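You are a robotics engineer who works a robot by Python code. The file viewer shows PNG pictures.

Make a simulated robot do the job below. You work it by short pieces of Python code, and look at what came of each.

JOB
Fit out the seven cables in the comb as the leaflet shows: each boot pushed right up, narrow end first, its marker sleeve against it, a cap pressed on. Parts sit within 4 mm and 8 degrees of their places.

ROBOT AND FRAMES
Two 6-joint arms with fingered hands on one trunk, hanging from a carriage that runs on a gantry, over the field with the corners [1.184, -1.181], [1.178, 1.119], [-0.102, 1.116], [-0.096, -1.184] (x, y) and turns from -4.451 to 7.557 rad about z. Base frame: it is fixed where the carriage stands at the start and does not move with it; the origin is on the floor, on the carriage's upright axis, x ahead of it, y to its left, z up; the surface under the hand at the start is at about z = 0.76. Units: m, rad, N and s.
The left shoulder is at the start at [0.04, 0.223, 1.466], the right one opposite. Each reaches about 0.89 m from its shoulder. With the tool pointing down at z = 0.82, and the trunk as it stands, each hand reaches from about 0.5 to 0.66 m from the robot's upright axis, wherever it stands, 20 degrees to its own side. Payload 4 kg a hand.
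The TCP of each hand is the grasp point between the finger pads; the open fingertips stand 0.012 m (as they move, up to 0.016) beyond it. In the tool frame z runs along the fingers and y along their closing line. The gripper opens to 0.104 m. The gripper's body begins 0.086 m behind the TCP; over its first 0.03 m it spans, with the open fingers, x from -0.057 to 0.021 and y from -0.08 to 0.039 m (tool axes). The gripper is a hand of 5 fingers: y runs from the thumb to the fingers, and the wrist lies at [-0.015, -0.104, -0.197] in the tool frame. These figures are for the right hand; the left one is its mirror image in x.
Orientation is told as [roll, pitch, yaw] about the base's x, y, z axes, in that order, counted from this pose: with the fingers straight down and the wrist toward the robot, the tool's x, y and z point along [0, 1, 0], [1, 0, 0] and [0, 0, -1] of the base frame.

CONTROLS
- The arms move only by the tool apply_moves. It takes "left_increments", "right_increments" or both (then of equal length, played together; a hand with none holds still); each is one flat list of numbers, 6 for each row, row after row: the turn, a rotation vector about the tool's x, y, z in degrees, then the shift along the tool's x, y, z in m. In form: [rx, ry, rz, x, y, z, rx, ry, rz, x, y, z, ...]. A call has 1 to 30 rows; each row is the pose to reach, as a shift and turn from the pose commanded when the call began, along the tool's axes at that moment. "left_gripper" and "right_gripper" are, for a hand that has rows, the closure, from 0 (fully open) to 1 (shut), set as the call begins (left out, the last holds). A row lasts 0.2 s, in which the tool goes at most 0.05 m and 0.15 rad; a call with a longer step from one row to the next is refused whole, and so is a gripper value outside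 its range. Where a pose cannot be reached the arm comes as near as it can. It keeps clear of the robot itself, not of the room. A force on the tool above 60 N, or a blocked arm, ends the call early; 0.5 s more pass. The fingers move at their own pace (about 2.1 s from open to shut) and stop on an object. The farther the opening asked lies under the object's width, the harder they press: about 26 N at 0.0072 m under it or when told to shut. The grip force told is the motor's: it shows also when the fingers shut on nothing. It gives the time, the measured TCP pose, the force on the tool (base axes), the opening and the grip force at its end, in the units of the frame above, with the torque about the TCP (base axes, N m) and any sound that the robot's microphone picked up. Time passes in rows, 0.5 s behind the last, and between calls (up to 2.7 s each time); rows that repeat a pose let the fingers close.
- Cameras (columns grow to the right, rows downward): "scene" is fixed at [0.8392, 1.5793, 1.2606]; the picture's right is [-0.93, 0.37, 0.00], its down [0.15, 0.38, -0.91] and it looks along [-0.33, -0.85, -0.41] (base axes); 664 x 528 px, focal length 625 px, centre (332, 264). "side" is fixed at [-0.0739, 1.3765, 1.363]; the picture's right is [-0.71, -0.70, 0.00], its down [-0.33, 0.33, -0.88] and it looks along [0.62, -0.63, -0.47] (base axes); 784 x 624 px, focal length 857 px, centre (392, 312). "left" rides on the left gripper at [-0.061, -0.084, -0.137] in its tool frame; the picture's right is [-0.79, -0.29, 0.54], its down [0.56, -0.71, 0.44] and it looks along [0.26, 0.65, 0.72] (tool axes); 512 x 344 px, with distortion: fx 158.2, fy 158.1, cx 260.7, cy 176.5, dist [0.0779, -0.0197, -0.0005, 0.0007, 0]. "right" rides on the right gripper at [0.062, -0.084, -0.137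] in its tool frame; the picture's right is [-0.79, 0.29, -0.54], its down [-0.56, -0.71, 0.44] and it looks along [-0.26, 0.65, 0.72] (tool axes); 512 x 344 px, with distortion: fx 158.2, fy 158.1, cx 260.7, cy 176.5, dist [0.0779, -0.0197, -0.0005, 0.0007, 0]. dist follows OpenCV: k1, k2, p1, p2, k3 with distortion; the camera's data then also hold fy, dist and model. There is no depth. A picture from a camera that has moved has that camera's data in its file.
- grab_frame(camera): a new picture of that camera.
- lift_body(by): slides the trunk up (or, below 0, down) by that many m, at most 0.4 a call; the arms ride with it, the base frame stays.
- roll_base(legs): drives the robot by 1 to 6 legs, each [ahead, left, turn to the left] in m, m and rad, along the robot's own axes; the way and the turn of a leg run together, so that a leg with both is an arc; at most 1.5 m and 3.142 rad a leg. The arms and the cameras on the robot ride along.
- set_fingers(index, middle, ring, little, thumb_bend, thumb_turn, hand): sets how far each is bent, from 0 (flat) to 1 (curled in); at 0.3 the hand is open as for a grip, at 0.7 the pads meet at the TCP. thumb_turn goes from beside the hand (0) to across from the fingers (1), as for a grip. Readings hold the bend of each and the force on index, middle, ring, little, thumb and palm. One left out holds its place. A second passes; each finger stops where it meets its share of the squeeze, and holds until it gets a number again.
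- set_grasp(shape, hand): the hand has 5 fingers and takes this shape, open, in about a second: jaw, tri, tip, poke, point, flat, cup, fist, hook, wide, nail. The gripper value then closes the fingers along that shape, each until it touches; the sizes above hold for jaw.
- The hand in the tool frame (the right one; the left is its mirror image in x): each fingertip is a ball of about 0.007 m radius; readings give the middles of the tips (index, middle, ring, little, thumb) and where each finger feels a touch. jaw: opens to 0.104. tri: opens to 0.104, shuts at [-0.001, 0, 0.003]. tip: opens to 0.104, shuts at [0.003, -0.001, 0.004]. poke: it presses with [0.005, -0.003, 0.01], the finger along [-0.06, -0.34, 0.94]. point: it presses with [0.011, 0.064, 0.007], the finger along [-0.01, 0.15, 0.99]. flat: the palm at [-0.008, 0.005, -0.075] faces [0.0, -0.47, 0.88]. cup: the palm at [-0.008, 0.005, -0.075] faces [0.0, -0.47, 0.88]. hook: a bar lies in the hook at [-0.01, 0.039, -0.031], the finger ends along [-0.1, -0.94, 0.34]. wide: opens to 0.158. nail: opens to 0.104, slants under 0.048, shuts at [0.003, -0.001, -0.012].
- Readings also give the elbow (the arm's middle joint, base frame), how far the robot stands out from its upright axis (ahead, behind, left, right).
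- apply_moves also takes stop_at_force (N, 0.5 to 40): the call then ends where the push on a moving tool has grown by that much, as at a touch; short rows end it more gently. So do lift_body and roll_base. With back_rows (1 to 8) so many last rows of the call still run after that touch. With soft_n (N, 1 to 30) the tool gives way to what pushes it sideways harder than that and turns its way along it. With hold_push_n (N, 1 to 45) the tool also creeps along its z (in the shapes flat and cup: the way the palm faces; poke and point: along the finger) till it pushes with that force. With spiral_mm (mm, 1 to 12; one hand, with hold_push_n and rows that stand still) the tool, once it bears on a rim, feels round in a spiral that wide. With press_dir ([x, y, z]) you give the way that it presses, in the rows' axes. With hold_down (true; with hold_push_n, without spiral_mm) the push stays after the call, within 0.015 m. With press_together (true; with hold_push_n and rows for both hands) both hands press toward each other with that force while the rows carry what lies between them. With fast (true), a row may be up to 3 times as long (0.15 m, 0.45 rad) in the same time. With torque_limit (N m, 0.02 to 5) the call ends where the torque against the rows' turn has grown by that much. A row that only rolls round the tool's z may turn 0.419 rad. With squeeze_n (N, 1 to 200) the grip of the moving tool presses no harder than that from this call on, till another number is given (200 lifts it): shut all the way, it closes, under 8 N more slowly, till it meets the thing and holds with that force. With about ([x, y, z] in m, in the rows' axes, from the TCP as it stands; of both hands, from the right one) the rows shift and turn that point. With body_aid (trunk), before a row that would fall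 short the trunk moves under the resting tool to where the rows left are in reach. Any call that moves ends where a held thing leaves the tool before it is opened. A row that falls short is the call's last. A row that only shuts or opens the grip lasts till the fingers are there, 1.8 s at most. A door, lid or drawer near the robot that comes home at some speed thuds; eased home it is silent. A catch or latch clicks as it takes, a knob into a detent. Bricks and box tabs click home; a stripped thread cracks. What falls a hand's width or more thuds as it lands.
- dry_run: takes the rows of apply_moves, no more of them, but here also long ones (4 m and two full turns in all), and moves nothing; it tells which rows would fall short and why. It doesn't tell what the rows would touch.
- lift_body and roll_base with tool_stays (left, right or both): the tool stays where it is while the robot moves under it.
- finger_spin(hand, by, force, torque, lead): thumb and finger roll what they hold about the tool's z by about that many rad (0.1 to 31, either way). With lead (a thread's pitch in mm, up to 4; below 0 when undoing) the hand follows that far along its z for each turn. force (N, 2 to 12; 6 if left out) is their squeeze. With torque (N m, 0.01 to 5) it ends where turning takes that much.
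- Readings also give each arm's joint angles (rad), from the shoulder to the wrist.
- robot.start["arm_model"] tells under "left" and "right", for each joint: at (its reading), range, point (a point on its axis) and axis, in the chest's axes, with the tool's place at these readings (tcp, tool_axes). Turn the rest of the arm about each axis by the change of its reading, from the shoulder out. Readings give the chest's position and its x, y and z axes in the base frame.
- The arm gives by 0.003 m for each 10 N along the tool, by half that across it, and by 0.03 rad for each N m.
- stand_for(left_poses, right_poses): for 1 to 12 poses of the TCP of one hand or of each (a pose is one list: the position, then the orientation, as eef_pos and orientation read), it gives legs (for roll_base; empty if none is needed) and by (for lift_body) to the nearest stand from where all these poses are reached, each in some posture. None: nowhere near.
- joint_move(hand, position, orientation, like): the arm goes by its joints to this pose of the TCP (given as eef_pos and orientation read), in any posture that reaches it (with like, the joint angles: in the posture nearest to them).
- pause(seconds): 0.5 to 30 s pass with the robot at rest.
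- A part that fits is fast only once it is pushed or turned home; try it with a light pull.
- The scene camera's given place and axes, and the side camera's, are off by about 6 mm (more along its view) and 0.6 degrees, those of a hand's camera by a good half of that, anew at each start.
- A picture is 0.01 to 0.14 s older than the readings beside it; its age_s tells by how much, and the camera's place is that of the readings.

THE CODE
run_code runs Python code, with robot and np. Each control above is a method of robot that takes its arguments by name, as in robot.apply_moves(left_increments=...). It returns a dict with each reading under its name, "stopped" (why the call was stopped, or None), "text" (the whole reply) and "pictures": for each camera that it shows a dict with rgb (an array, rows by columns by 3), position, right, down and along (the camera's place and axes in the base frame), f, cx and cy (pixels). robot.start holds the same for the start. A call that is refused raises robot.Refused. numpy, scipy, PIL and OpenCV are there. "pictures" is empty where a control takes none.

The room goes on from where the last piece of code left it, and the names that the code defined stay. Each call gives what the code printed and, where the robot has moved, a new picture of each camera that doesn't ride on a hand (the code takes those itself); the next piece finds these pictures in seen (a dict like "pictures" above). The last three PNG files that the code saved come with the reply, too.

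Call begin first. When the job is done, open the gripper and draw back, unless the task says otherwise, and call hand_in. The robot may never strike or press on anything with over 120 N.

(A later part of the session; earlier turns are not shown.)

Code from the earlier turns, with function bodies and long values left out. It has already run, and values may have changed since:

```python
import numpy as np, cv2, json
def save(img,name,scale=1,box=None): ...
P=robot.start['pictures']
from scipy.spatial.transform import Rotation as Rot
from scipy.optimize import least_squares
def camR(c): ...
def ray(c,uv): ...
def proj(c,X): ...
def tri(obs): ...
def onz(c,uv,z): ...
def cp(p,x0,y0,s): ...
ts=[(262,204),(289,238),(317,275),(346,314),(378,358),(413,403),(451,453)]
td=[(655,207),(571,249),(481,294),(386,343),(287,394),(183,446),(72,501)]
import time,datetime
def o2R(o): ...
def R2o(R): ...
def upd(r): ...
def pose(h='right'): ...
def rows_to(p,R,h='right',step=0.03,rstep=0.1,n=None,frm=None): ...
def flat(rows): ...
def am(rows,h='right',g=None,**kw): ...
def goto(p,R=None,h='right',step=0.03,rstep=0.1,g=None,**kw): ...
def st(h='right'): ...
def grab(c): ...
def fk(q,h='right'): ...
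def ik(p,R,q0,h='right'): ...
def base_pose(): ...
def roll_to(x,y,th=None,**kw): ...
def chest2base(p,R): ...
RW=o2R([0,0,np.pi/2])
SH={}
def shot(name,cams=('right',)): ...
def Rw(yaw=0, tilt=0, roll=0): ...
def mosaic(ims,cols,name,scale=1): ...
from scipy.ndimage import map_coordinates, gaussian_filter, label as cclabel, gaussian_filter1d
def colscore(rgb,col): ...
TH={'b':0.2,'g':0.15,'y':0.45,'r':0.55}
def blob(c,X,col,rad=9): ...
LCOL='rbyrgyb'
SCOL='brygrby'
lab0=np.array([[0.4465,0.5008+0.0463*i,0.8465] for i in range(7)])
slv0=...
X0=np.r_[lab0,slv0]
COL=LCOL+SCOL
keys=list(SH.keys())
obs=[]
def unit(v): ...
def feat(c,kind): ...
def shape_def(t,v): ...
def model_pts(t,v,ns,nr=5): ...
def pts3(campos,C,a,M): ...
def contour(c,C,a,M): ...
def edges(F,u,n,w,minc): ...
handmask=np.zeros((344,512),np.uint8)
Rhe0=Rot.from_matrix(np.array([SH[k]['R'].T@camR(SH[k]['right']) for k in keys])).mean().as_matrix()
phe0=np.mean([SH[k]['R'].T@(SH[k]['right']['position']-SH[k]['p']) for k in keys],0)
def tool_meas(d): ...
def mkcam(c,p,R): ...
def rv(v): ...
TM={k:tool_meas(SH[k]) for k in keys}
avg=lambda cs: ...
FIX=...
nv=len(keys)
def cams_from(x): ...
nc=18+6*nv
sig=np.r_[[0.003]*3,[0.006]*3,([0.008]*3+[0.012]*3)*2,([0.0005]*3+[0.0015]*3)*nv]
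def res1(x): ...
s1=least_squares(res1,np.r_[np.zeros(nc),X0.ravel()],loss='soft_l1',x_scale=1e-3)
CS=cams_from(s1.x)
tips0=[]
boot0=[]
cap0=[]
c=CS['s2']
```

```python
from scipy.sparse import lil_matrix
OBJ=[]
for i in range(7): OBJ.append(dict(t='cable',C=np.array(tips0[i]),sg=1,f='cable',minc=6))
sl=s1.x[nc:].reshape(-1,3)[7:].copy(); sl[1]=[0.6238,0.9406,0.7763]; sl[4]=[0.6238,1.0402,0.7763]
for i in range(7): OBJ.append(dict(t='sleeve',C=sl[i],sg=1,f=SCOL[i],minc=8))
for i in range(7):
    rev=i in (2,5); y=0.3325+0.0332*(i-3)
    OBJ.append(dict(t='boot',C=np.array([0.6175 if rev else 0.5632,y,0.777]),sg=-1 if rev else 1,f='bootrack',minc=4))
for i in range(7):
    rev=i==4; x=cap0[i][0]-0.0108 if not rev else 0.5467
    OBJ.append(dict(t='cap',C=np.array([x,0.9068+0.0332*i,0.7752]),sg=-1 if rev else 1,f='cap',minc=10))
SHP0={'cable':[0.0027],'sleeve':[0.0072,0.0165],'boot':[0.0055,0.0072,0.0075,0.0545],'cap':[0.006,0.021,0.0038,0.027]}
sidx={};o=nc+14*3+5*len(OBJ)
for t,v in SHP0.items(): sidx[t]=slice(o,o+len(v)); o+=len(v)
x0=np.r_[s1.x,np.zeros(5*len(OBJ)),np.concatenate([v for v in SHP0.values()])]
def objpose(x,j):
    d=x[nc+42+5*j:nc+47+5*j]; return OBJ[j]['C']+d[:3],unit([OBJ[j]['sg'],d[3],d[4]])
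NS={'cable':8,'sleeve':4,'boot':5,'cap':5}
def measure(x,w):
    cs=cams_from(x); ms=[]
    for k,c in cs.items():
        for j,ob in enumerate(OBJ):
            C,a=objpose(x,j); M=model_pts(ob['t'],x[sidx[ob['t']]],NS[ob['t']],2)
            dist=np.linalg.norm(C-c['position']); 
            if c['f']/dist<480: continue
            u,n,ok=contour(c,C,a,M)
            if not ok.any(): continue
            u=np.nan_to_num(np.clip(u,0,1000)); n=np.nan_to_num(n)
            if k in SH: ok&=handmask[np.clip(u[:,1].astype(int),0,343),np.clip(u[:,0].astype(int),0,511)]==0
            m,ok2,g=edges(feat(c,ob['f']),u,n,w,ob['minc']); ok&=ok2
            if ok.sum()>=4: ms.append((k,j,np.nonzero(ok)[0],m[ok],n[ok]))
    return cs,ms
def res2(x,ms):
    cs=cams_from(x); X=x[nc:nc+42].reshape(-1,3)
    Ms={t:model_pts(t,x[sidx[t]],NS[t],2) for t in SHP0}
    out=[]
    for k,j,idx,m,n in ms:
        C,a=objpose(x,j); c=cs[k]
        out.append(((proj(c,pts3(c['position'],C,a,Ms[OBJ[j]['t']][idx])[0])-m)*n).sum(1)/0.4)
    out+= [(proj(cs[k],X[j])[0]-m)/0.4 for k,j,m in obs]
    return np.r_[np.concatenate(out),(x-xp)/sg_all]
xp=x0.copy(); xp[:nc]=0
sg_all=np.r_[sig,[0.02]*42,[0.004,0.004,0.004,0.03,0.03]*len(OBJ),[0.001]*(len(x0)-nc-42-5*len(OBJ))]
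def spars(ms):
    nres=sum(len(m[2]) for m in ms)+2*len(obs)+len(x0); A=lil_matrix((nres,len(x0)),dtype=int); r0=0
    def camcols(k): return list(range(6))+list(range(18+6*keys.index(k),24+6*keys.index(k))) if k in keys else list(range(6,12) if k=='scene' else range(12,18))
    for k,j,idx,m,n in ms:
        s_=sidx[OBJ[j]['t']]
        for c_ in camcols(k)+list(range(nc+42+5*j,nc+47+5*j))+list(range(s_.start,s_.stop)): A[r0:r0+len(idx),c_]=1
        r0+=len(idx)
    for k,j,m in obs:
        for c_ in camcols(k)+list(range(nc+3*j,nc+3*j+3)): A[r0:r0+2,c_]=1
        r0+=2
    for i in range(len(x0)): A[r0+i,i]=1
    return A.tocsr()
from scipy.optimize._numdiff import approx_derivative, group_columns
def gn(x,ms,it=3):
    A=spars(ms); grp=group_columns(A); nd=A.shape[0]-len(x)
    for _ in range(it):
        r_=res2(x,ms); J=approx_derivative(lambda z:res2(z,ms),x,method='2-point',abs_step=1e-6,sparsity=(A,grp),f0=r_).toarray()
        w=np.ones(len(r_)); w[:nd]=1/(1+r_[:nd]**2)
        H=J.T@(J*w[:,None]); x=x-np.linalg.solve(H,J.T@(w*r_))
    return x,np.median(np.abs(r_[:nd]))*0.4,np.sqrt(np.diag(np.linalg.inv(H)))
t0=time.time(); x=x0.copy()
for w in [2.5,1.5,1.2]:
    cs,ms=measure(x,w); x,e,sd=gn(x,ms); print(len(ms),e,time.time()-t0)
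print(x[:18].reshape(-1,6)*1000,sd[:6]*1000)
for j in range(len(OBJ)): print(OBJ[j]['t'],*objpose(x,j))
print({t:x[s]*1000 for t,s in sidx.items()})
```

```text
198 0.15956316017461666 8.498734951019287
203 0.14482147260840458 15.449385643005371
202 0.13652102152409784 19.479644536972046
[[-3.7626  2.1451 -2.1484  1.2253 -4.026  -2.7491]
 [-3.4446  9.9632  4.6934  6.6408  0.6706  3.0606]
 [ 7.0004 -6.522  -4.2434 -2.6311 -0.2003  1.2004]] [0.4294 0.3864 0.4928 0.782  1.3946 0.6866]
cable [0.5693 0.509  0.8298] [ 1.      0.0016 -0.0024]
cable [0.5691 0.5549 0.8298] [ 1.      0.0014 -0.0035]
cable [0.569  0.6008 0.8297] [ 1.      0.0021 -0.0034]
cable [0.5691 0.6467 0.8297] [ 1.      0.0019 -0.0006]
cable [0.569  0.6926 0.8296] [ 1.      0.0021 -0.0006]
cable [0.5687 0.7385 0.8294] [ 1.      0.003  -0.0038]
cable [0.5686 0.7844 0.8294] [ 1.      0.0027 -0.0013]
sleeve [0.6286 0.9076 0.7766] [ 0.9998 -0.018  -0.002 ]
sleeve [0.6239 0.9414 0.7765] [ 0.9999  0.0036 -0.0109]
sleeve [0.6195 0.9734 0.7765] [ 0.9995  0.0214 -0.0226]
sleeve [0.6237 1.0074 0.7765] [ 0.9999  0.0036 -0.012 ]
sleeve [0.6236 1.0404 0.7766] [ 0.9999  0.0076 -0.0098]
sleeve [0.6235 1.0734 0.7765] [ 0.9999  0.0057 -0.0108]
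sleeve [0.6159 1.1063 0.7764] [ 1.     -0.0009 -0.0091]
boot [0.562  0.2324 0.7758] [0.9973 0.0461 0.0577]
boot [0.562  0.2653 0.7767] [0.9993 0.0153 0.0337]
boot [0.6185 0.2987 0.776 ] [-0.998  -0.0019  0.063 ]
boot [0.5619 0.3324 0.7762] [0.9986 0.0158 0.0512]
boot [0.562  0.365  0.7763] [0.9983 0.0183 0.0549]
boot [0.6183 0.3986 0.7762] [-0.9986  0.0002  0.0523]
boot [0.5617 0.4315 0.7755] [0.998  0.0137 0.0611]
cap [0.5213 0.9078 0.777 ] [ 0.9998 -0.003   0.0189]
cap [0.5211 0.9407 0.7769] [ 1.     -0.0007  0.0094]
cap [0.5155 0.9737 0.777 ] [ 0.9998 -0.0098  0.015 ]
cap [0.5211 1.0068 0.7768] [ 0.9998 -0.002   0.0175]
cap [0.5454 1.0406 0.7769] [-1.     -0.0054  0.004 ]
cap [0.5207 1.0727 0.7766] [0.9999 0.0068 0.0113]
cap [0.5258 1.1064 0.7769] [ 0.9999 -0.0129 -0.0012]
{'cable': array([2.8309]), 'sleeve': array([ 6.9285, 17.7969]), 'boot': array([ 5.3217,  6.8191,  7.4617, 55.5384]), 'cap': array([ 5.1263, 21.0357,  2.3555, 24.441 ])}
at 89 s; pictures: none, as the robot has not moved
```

```python
XB=x.copy(); CS=cams_from(XB)
HE_p=phe0+XB[:3]; HE_R=rv(XB[3:6])@Rhe0
FC={k:(CS[k]['position'],camR(CS[k])) for k in ['scene','side']}
SHP={t:XB[s].copy() for t,s in sidx.items()}
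def crop(c,box,s):
    x0,y0,x1,y1=[int(b) for b in box]; im=cv2.copyMakeBorder(c['rgb'],100,100,100,100,cv2.BORDER_CONSTANT)[y0+100:y1+100,x0+100:x1+100]
    return cv2.resize(im,None,fx=s,fy=s,interpolation=cv2.INTER_CUBIC)
def dots(im,uv,box,s,col,r=1):
    for u in uv:
        if np.all(np.isfinite(u)) and np.abs(u).max()<5000: cv2.circle(im,(int((u[0]-int(box[0]))*s),int((u[1]-int(box[1]))*s)),r,col,-1)
def overlay(c,objs,box,s):
    im=crop(c,box,s)
    for t,C,a,v in objs:
        u,n,ok=contour(c,C,a,model_pts(t,v,8,5)); dots(im,u[ok],box,s,(0,255,255),2 if s>6 else 1)
    return im
allobj=[(OBJ[j]['t'],*objpose(XB,j),SHP[OBJ[j]['t']]) for j in range(len(OBJ))]
save(overlay(CS['b3'],allobj,(0,140,240,340),4),'a.png')
save(overlay(CS['s2'],allobj,(0,120,260,340),4),'b.png')
mosaic([overlay(CS['side'],allobj,(470,245,630,335),7),overlay(CS['side'],allobj,(150,420,310,530),7)],1,'c.png')
```

```text
at 89 s; pictures: a.png, b.png, c.png
```

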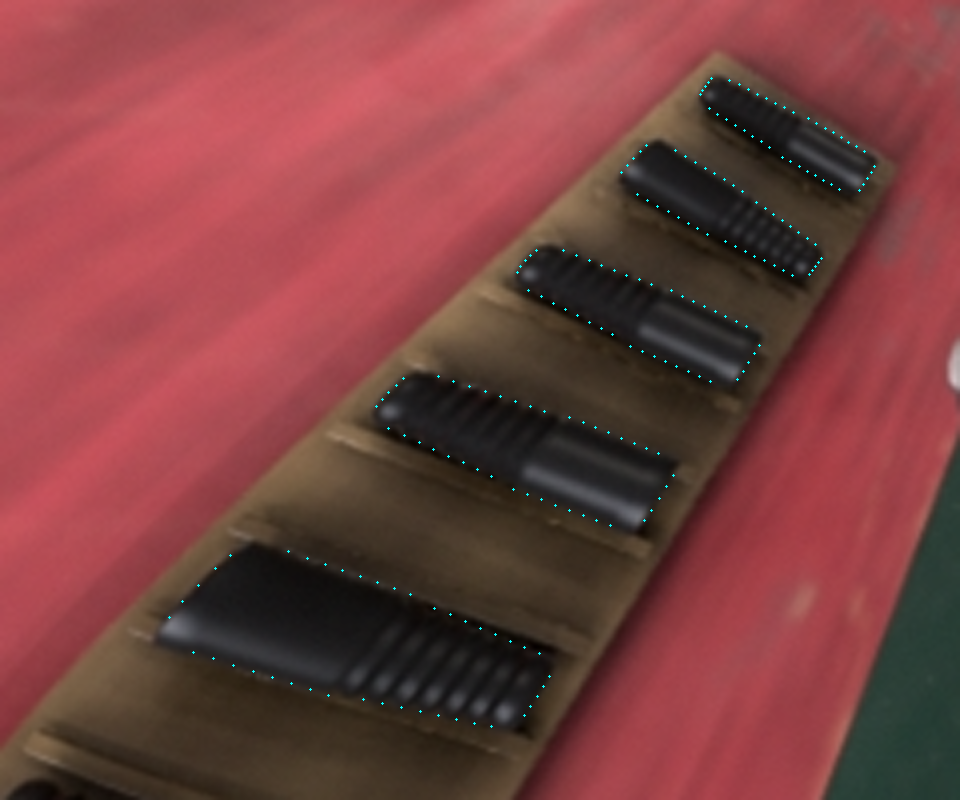

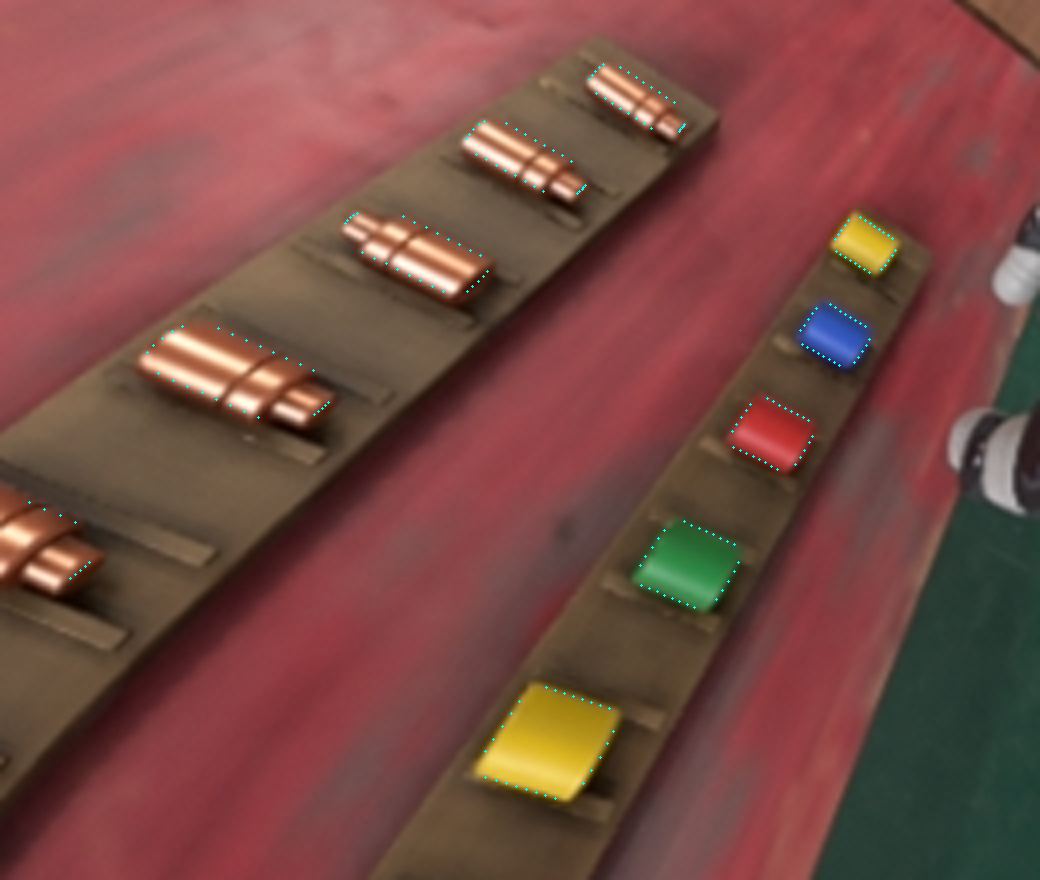

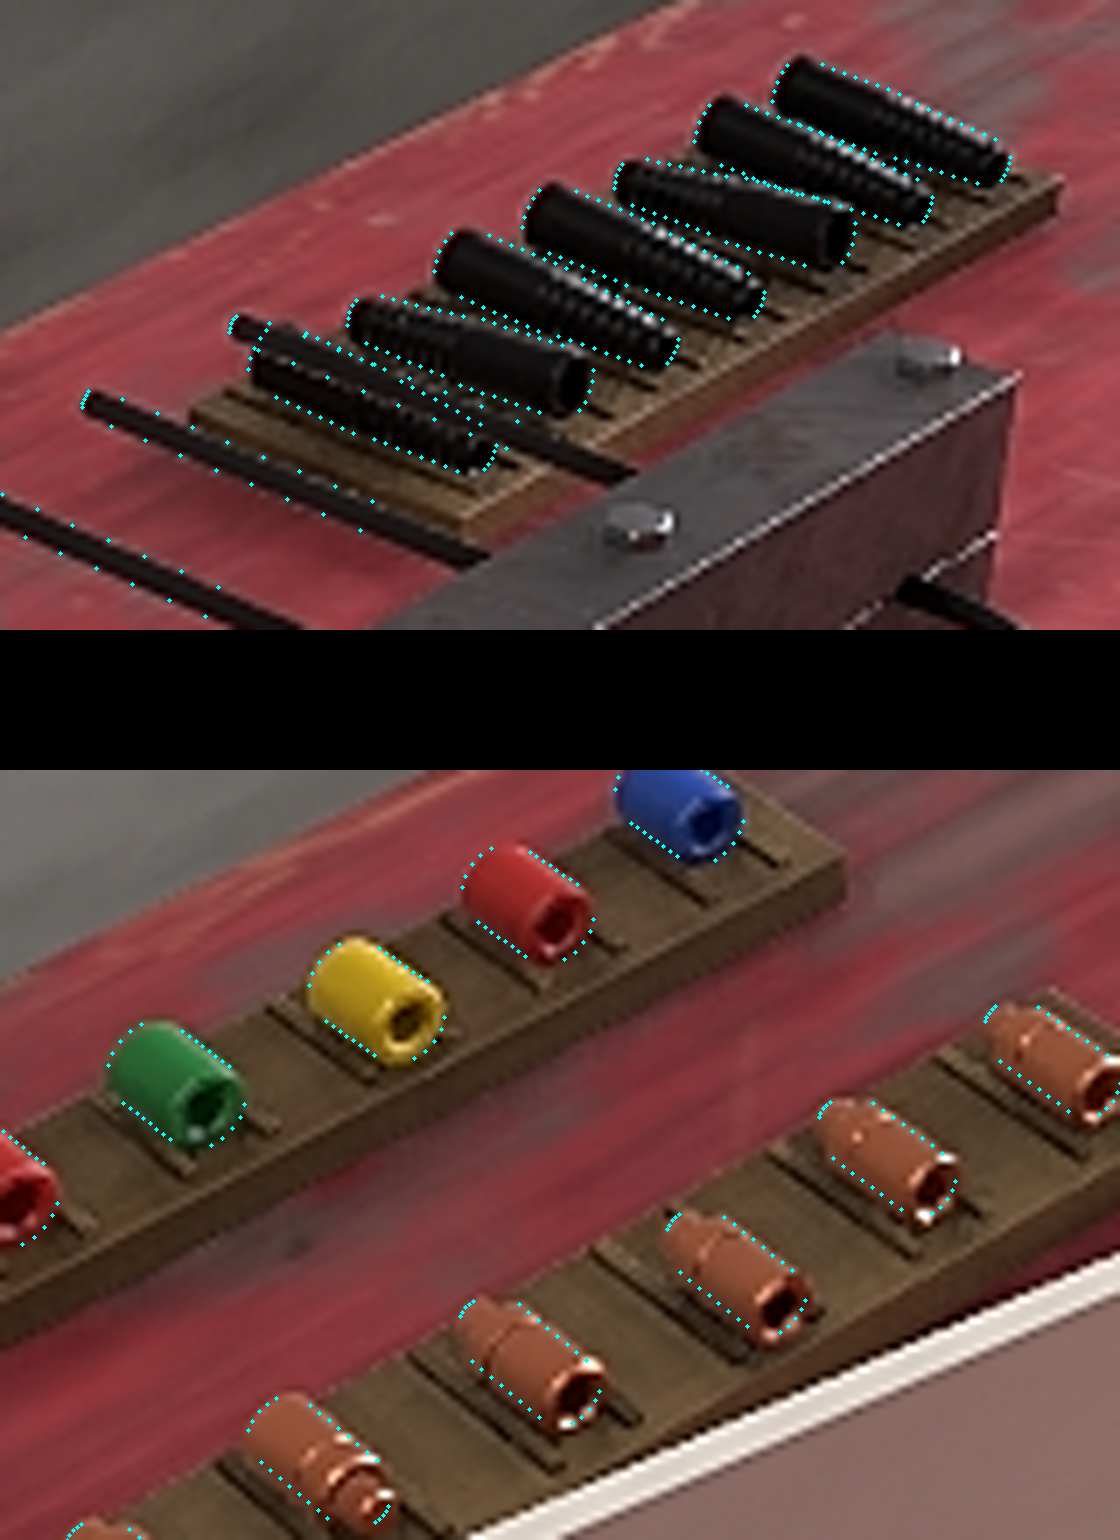

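```python
def hcam(c):
    # hand camera with the calibrated mount
    R=camR(c)@Rhe0.T; p=c['position']-R@phe0
    return mkcam(c,p+R@HE_p,R@HE_R)
def fcam(c,k): return mkcam(c,*FC[k])
def toolcam(c): return mkcam(c,HE_p,HE_R)
def hold(n=3,g=None,**kw): return am([[0]*6]*n,g=g,**kw)
goto([0.66,0.72,0.88],RW)
ims=[]
for g in [0.75,0.79,0.83,0.87,0.79]:
    hold(1,g); r=upd(robot.pause(seconds=1.0)); ft=np.array(r['right_fingertips'])
    print(g,r['right_gripper_width'],r['right_bend'],ft[[0,1,4]].ravel()*1000)
    c=toolcam(grab('right')); box=(220,160,300,260); im=crop(c,box,4); dots(im,proj(c,ft[[0,1,4]]),box,4,(0,255,0),3)
    p,R=pose(); c2=fcam(grab('side'),'side'); u=proj(c2,p)[0]; box=(u[0]-32,u[1]-55,u[0]+32,u[1]+25); im2=crop(c2,box,5); dots(im2,proj(c2,p+ft[[0,1,4]]@R.T),box,5,(0,255,0),3)
    ims.append((im,im2))
mosaic([i[0] for i in ims]+[i[1] for i in ims],5,'a.png')
```

```text
0.75 0.0257 [0.6, 0.6, 0.95, 0.96, 0.6, 1.0] [  7.2  19.6   4.   -9.9  19.7   3.6   0.2 -20.8   3.3]
0.79 0.0209 [0.62, 0.62, 0.95, 0.96, 0.62, 1.0] [  6.4  17.6   4.3 -11.1  18.    4.2  -0.2 -18.2   2.8]
0.83 0.017 [0.63, 0.63, 0.95, 0.96, 0.64, 1.0] [  6.6  16.4   3.7 -10.3  15.8   4.1  -0.6 -16.8   3. ]
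0.87 0.0139 [0.64, 0.65, 0.95, 0.96, 0.64, 1.0] [  7.   14.7   4.   -9.8  13.7   4.   -0.1 -14.4   3.1]
0.79 0.0216 [0.61, 0.62, 0.95, 0.96, 0.61, 1.0] [  7.3  18.1   3.9 -10.3  17.7   4.4  -0.1 -18.5   3.5]
at 100 s; pictures: scene, side, a.png
```

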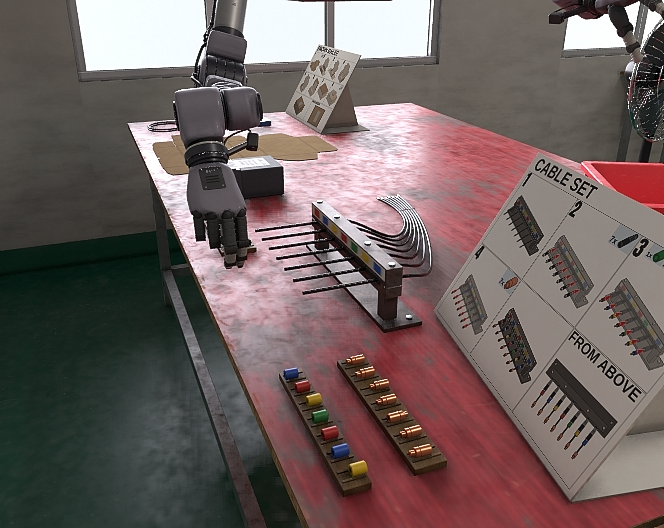

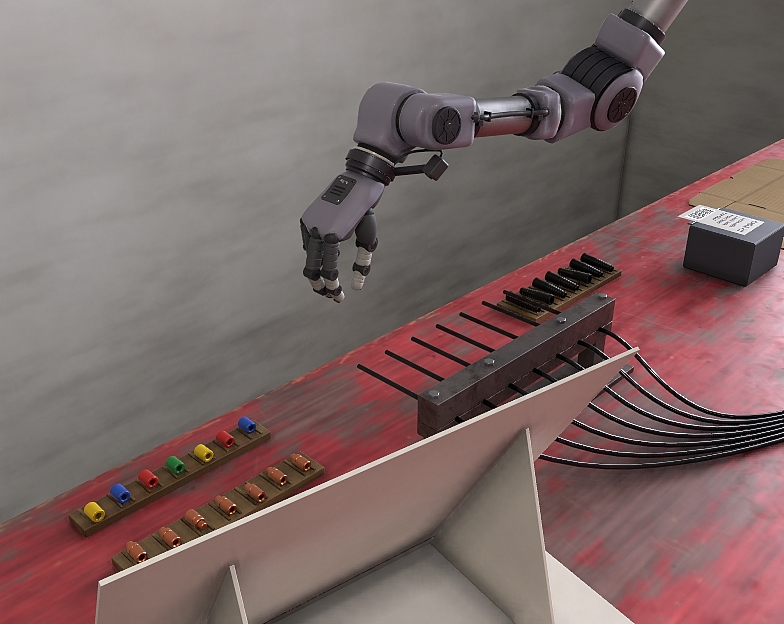

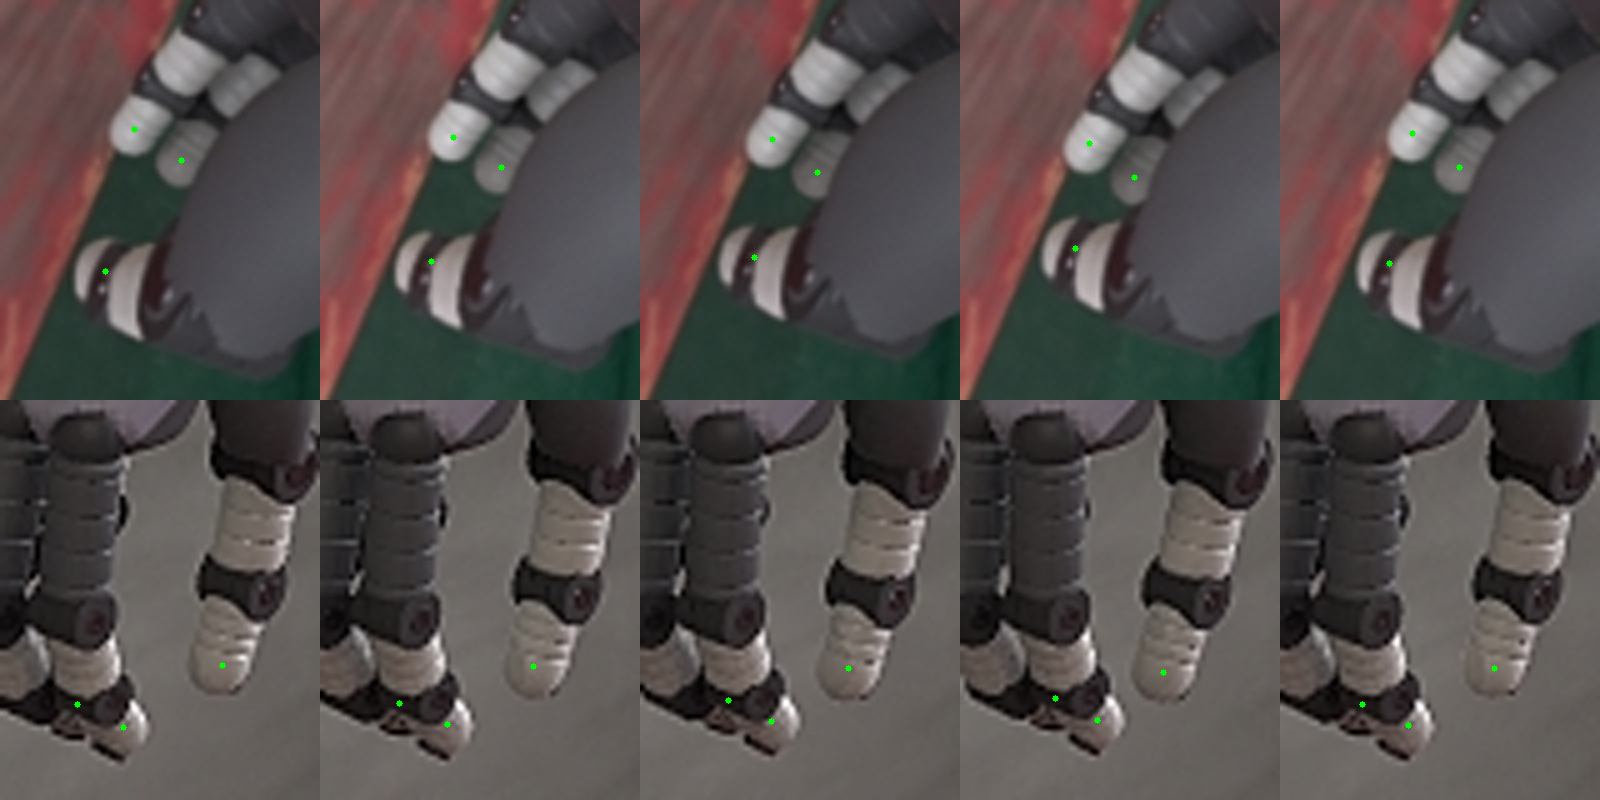

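```python
TIP=np.array([objpose(XB,j)[0] for j in range(7)]); CAX=unit([1,0.002,-0.002])
LAB=XB[nc:nc+21].reshape(-1,3)
WORLD={}
for j,ob in enumerate(OBJ):
    C,a=objpose(XB,j); WORLD['%s%d'%(ob['t'],j%7+1)]=dict(t=ob['t'],C=C,a=CAX if ob['t']=='cable' else a,f=ob['f'],minc=ob['minc'],v=SHP[ob['t']])
def inmask(u,mask=None):
    mask=handmask if mask is None else mask
    u=np.nan_to_num(np.clip(u,0,1000))
    return mask[np.clip(u[:,1].astype(int),0,343),np.clip(u[:,0].astype(int),0,511)]>0
def localize(c,names,mask=None,verbose=False):
    p0,R0_=tool_meas({'right':c,'p':pose()[0],'R':pose()[1]})
    def cam(z):
        R=rv(z[3:])@R0_; return mkcam(c,p0+z[:3]+R@HE_p,R@HE_R)
    for nm in names: feat(c,WORLD[nm]['f'])
    z=np.zeros(6); sg=np.r_[[0.0006]*3,[0.0018]*3]
    for w in (2.5,1.3):
        cc=cam(z); Xs=[];ms_=[];ns=[]
        for nm in names:
            ob=WORLD[nm]
            if np.linalg.norm(ob['C']-cc['position'])>0.36: continue
            M=model_pts(ob['t'],ob['v'],10 if ob['t']=='cable' else 5,2)
            if 'smin' in ob: M=M[(M[:,0]>ob['smin'])&(M[:,0]<=ob.get('smax',1))]
            u,n,ok=contour(cc,ob['C'],ob['a'],M)
            if not ok.any(): continue
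            M,u,n=M[ok],u[ok],n[ok]
            m,ok,g=edges(feat(c,ob['f']),u,n,w,ob['minc']); ok&=~inmask(u,mask)
            Xs.append(pts3(cc['position'],ob['C'],ob['a'],M)[0][ok]); ms_.append(m[ok]); ns.append(n[ok])
        if not Xs or sum(map(len,Xs))<10: print('  localize: too few edges'); return p0,R0_
        X=np.concatenate(Xs);m=np.concatenate(ms_);n=np.concatenate(ns)
        for it in range(3):
            f=lambda z:((proj(cam(z),X)-m)*n).sum(1)/0.6
            r_=f(z); J=np.array([(f(z+1e-6*e)-r_)/1e-6 for e in np.eye(6)]).T; wt=1/(1+(r_*1.5)**2)
            H=J.T@(J*wt[:,None])+np.diag(1/sg**2); z=z-np.linalg.solve(H,J.T@(wt*r_)+z/sg**2)
    if verbose: print('  loc n',len(X),'med',round(np.median(np.abs(r_))*0.6,2),'d',z*1000)
    return p0+z[:3],rv(z[3:])@R0_
CABLES=['cable%d'%i for i in range(1,8)]
goto([0.62,0.60,0.83],RW); hold(2)
p0,Rr=localize(grab('right'),CABLES,verbose=True); print(p0)
cum=np.zeros(3)
for d in [[0,0,0]]+[[0,0.0005,0]]*4+[[0,-0.0005,0]]*4+[[0,0,0.0005]]*3+[[0,0,-0.0005]]*3+[[0.003,0,0]]*3:
    am([[0,0,0]+d]); cum+=RW@d
    p,R=localize(grab('right'),CABLES); print(cum*1000,(p-p0)*1000,Rot.from_matrix(R@Rr.T).as_rotvec()*1000)
```

```text
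loc n 150 med 0.1 d [-0.0289  0.0749  0.0063  0.7431  0.0406  0.4758]
[0.6208 0.6008 0.8309]
[0. 0. 0.] [ 0.0431  0.0283 -0.0145] [ 0.0683 -0.0624  0.0817]
[0.  0.5 0. ] [0.0705 0.0367 0.0055] [ 0.0278 -0.0643 -0.0665]
[0. 1. 0.] [-0.0024  0.0353  0.0022] [ 0.2067 -0.0243  0.0468]
[0.  1.5 0. ] [-0.5955  1.4952 -1.1065] [ 0.1497 -0.0054  0.6965]
[0. 2. 0.] [-0.4476  1.3159 -1.0486] [ 0.2765 -0.2428  0.2835]
[0.  1.5 0. ] [-0.5831  1.3665 -1.0291] [ 0.4425 -0.1322  0.4626]
[0. 1. 0.] [-0.5234  1.351  -1.0454] [ 0.2953 -0.1003  0.2922]
[0.  0.5 0. ] [-0.0796 -0.0485 -1.1411] [0.4795 0.2446 0.6057]
[0. 0. 0.] [-0.1247  0.0928 -1.0922] [0.6661 0.2929 0.4349]
[ 0.   0.  -0.5] [-0.1049  0.0542 -1.1354] [0.5069 0.1641 0.5388]
[ 0.  0. -1.] [-0.0751  0.0556 -1.1308] [0.5651 0.2394 0.4892]
[ 0.   0.  -1.5] [ 0.0533 -0.0172 -2.1426] [-0.3788 -0.2498  0.942 ]
[ 0.  0. -1.] [ 0.006   0.1062 -2.0268] [-0.1215 -0.1588  0.9181]
[ 0.   0.  -0.5] [-0.0494  0.178  -0.8274] [ 0.4346 -0.8594  0.074 ]
[0. 0. 0.] [-0.0455  0.141   0.0648] [ 0.1094 -0.6217  0.26  ]
[-3.  0.  0.] [-3.5846  0.138  -0.0974] [-0.3081 -0.4262  1.0505]
[-6.  0.  0.] [-6.3713 -0.0711 -0.9651] [ 0.2731 -0.3747  0.3791]
[-9.  0.  0.] [-9.1591 -0.4371 -0.9699] [-0.4781  0.5971  0.407 ]
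at 109 s; pictures: scene, side
```

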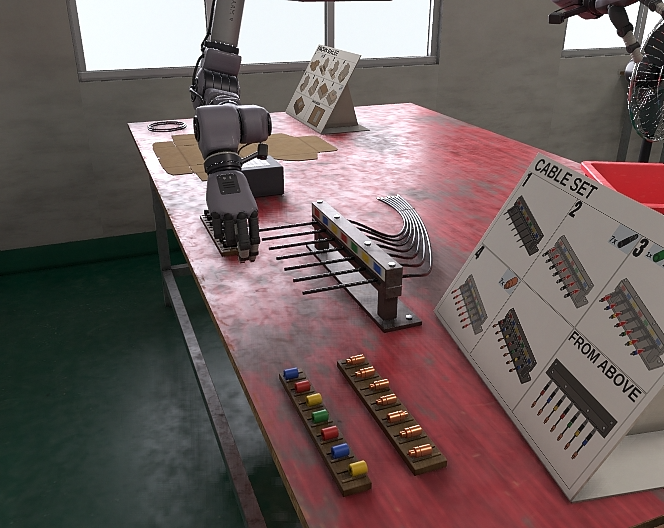

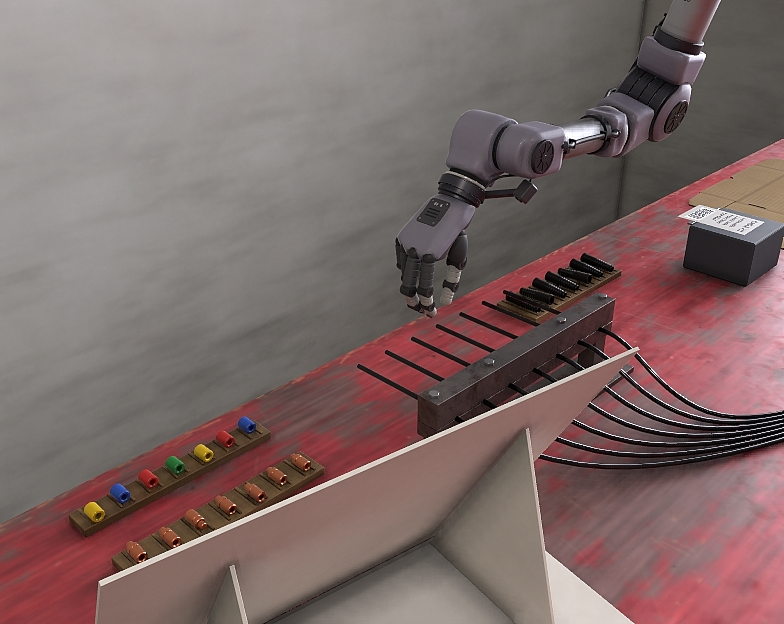

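```python
def present(t): return [k for k in WORLD if WORLD[k]['t']==t and not WORLD[k].get('gone')]
def fine(p,R,names,tol=0.0006,n=4,mask=None,verbose=True):
    for i in range(n+1):
        cur=localize(grab('right'),names,mask); e=np.array(p)-cur[0]; er=Rot.from_matrix(R@cur[1].T).as_rotvec()
        if verbose: print('  err',e*1000,er*1000)
        if (np.abs(e).max()<tol and np.linalg.norm(er)<0.006) or i==n: break
        rows=rows_to(p,R if np.linalg.norm(er)>0.004 else cur[1],frm=cur); am(rows+[rows[-1]])
    return cur
def rel(d,step=0.03,n=None,**kw):
    p,R=pose(); d=R.T@np.array(d,float)
    if n is None: n=max(1,int(np.ceil(np.linalg.norm(d)/step)))
    return am([[0,0,0]+list(d*k/n) for k in range(1,n+1)],**kw)
goto([0.62,0.56,0.88],RW); roll_to(0.25,0.03)
b=WORLD['boot7']; G=b['C']+0.038*b['a']; print(G)
goto([G[0],G[1]+0.001,0.83],RW,g=0.78)
goto([G[0],G[1]+0.001,0.80],RW); hold(3)
cur=fine([G[0],G[1]+0.001,0.80],RW,present('boot')+CABLES)
r=rel([0,0,-0.029],step=0.003,stop_at_force=2.0); st(); print(r['right_fingertips']); print(r['text'][:200])
cur=localize(grab('right'),present('boot')+CABLES,verbose=True); print(cur[0])
def look(name='a.png',sc=(8,10,10)):
    p,R=pose(); ims=[]
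    ims.append(crop(grab('right'),(190,150,290,250),6))
    for k,h in (('side',40),('scene',30)):
        c=fcam(grab(k),k); u=proj(c,p)[0]; ims.append(cv2.resize(crop(c,(u[0]-h,u[1]-h,u[0]+h,u[1]+h),10),(600,600),interpolation=cv2.INTER_AREA))
    mosaic(ims,3,name)
look()
```

```text
[0.5996 0.432  0.7778]
  err [ 0.326  -0.8932  0.2088] [ 1.2062 -0.8768 -1.7898]
  err [-0.2761  0.6324  0.2867] [ 1.645  -0.5397 -1.5446]
  err [ 0.31   -1.1796 -0.7943] [ 1.0825 -0.3919 -1.757 ]
  err [-0.274   0.1576  0.3582] [ 0.8502 -0.745  -1.0639]
  STOPPED: stopped in row 8 (right hand): the force on the tool changed by as much as was asked; the commanded pose now lies on the row's line, as far along as the tool got
t 117.6 pos [0.5998, 0.4316, 0.7814] ori [0.001, 0.001, 1.573] F [-0.1, -0.1, 0.3]  w 0.0234 gf 0.0 ff [0.1, 0.1, 0.0, 0.1, 0.4, 0.0]
[[0.0073, 0.0181, 0.0039], [-0.01, 0.0191, 0.0044], [-0.0266, -0.0065, -0.055], [-0.0413, -0.0106, -0.0619], [-0.0006, -0.0197, 0.0022]]
time_s: 117.6
left_eef_pos: [-0.1122, 0.6278, 1.1745]
left_orientation: [0.397, -0.721, 1.36]
left_ft_force: [-0.2, 0.0, -0.1]
left_moment: [0.02, 0.0, 0.0]
left_gripper_width: 0.1038
left_grip_force:
  loc n 152 med 0.22 d [-0.5062  1.0332  0.7425  0.6497  0.3649 -0.1069]
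[0.5995 0.4328 0.7818]
at 118 s; pictures: scene, side, a.png
```

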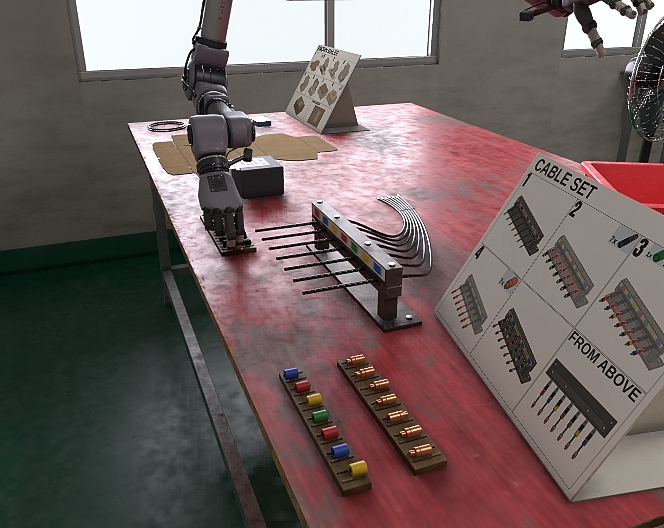

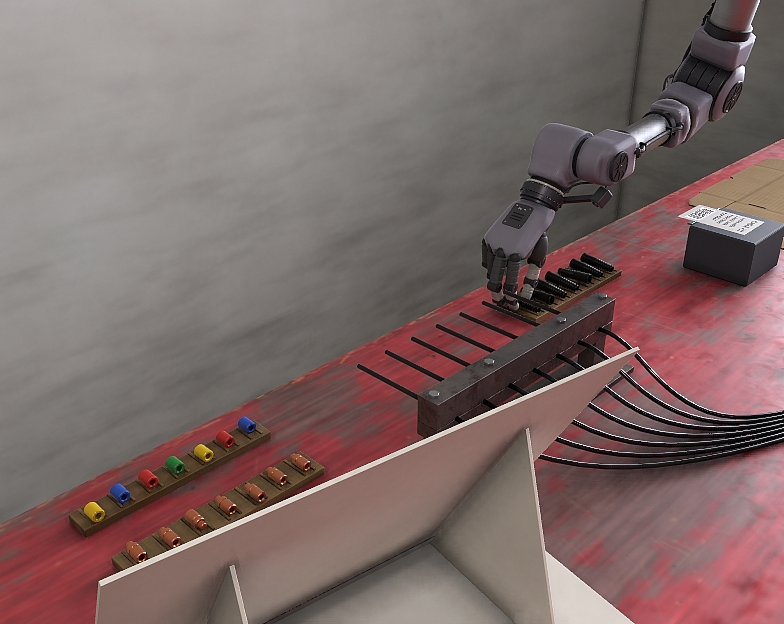

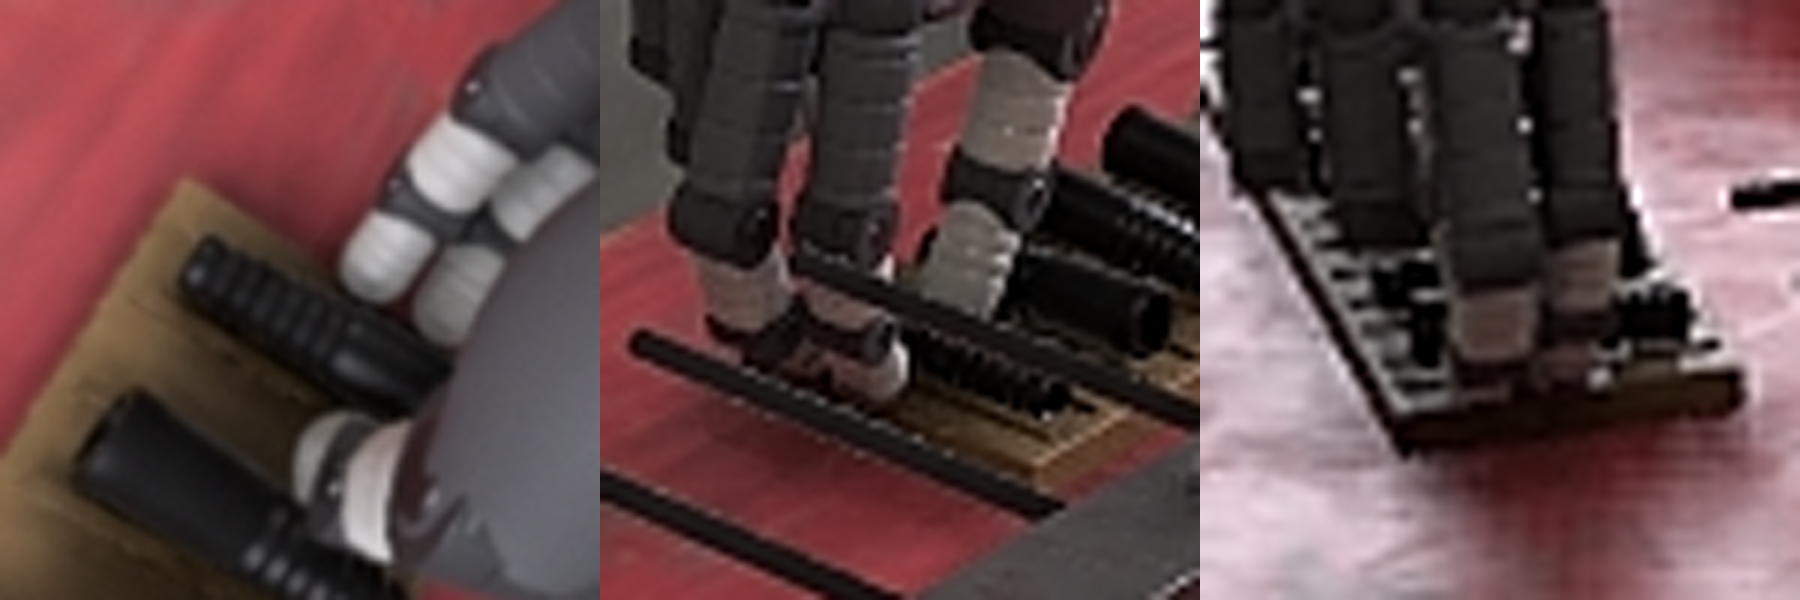

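```python
r=hold(1,g=1.0,squeeze_n=7); st(); print(r['right_fingertips'])
r=hold(4); st(); print(r['right_fingertips']); print([ (k,v) for k,v in r.items() if 'touch' in k or 'sound' in k])
look('a.png')
r=rel([0,0,0.016],step=0.004); st(); print(r['right_fingertips'])
look('b.png')
```

```text
t 118.5 pos [0.5987, 0.4323, 0.7828] ori [-0.001, 0.001, 1.573] F [-0.2, 0.0, 2.0] [-0.12, 0.46, 0.92] w 0.0126 gf 6.9 ff [0.1, 2.6, 0.0, 0.0, 1.9, 0.0]
[[0.0068, 0.0153, 0.0036], [-0.0102, 0.012, 0.005], [-0.0266, -0.0065, -0.055], [-0.0413, -0.0106, -0.0619], [0.0007, -0.0163, 0.0032]]
t 119.5 pos [0.5989, 0.4323, 0.7807] ori [0.001, 0.001, 1.573] F [0.2, -0.7, 0.4] [0.08, 0.08, 0.69] w 0.0123 gf 7.3 ff [2.6, 2.9, 0.0, 0.1, 6.2, 0.0]
[[0.0073, 0.0118, 0.0042], [-0.0098, 0.0125, 0.0037], [-0.0273, -0.0064, -0.0639], [-0.0412, -0.0092, -0.0677], [0.0001, -0.014, 0.0031]]
[('right_touch', [[0.0074, 0.0076, 0.0037], [-0.0095, 0.0066, 0.003], None, None, [0.0008, -0.0092, 0.0039]])]
t 120.9 pos [0.5988, 0.4327, 0.7979] ori [-0.001, 0.001, 1.573] F [-0.6, 0.0, 0.0]  w 0.0116 gf 6.8 ff [2.8, 2.7, 0.0, 0.1, 5.5, 0.0]
[[0.0072, 0.013, 0.0043], [-0.0098, 0.0125, 0.0037], [-0.0267, -0.0045, -0.065], [-0.0438, -0.0069, -0.0708], [0.0001, -0.014, 0.0031]]
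at 121 s; pictures: scene, side, a.png, b.png
```

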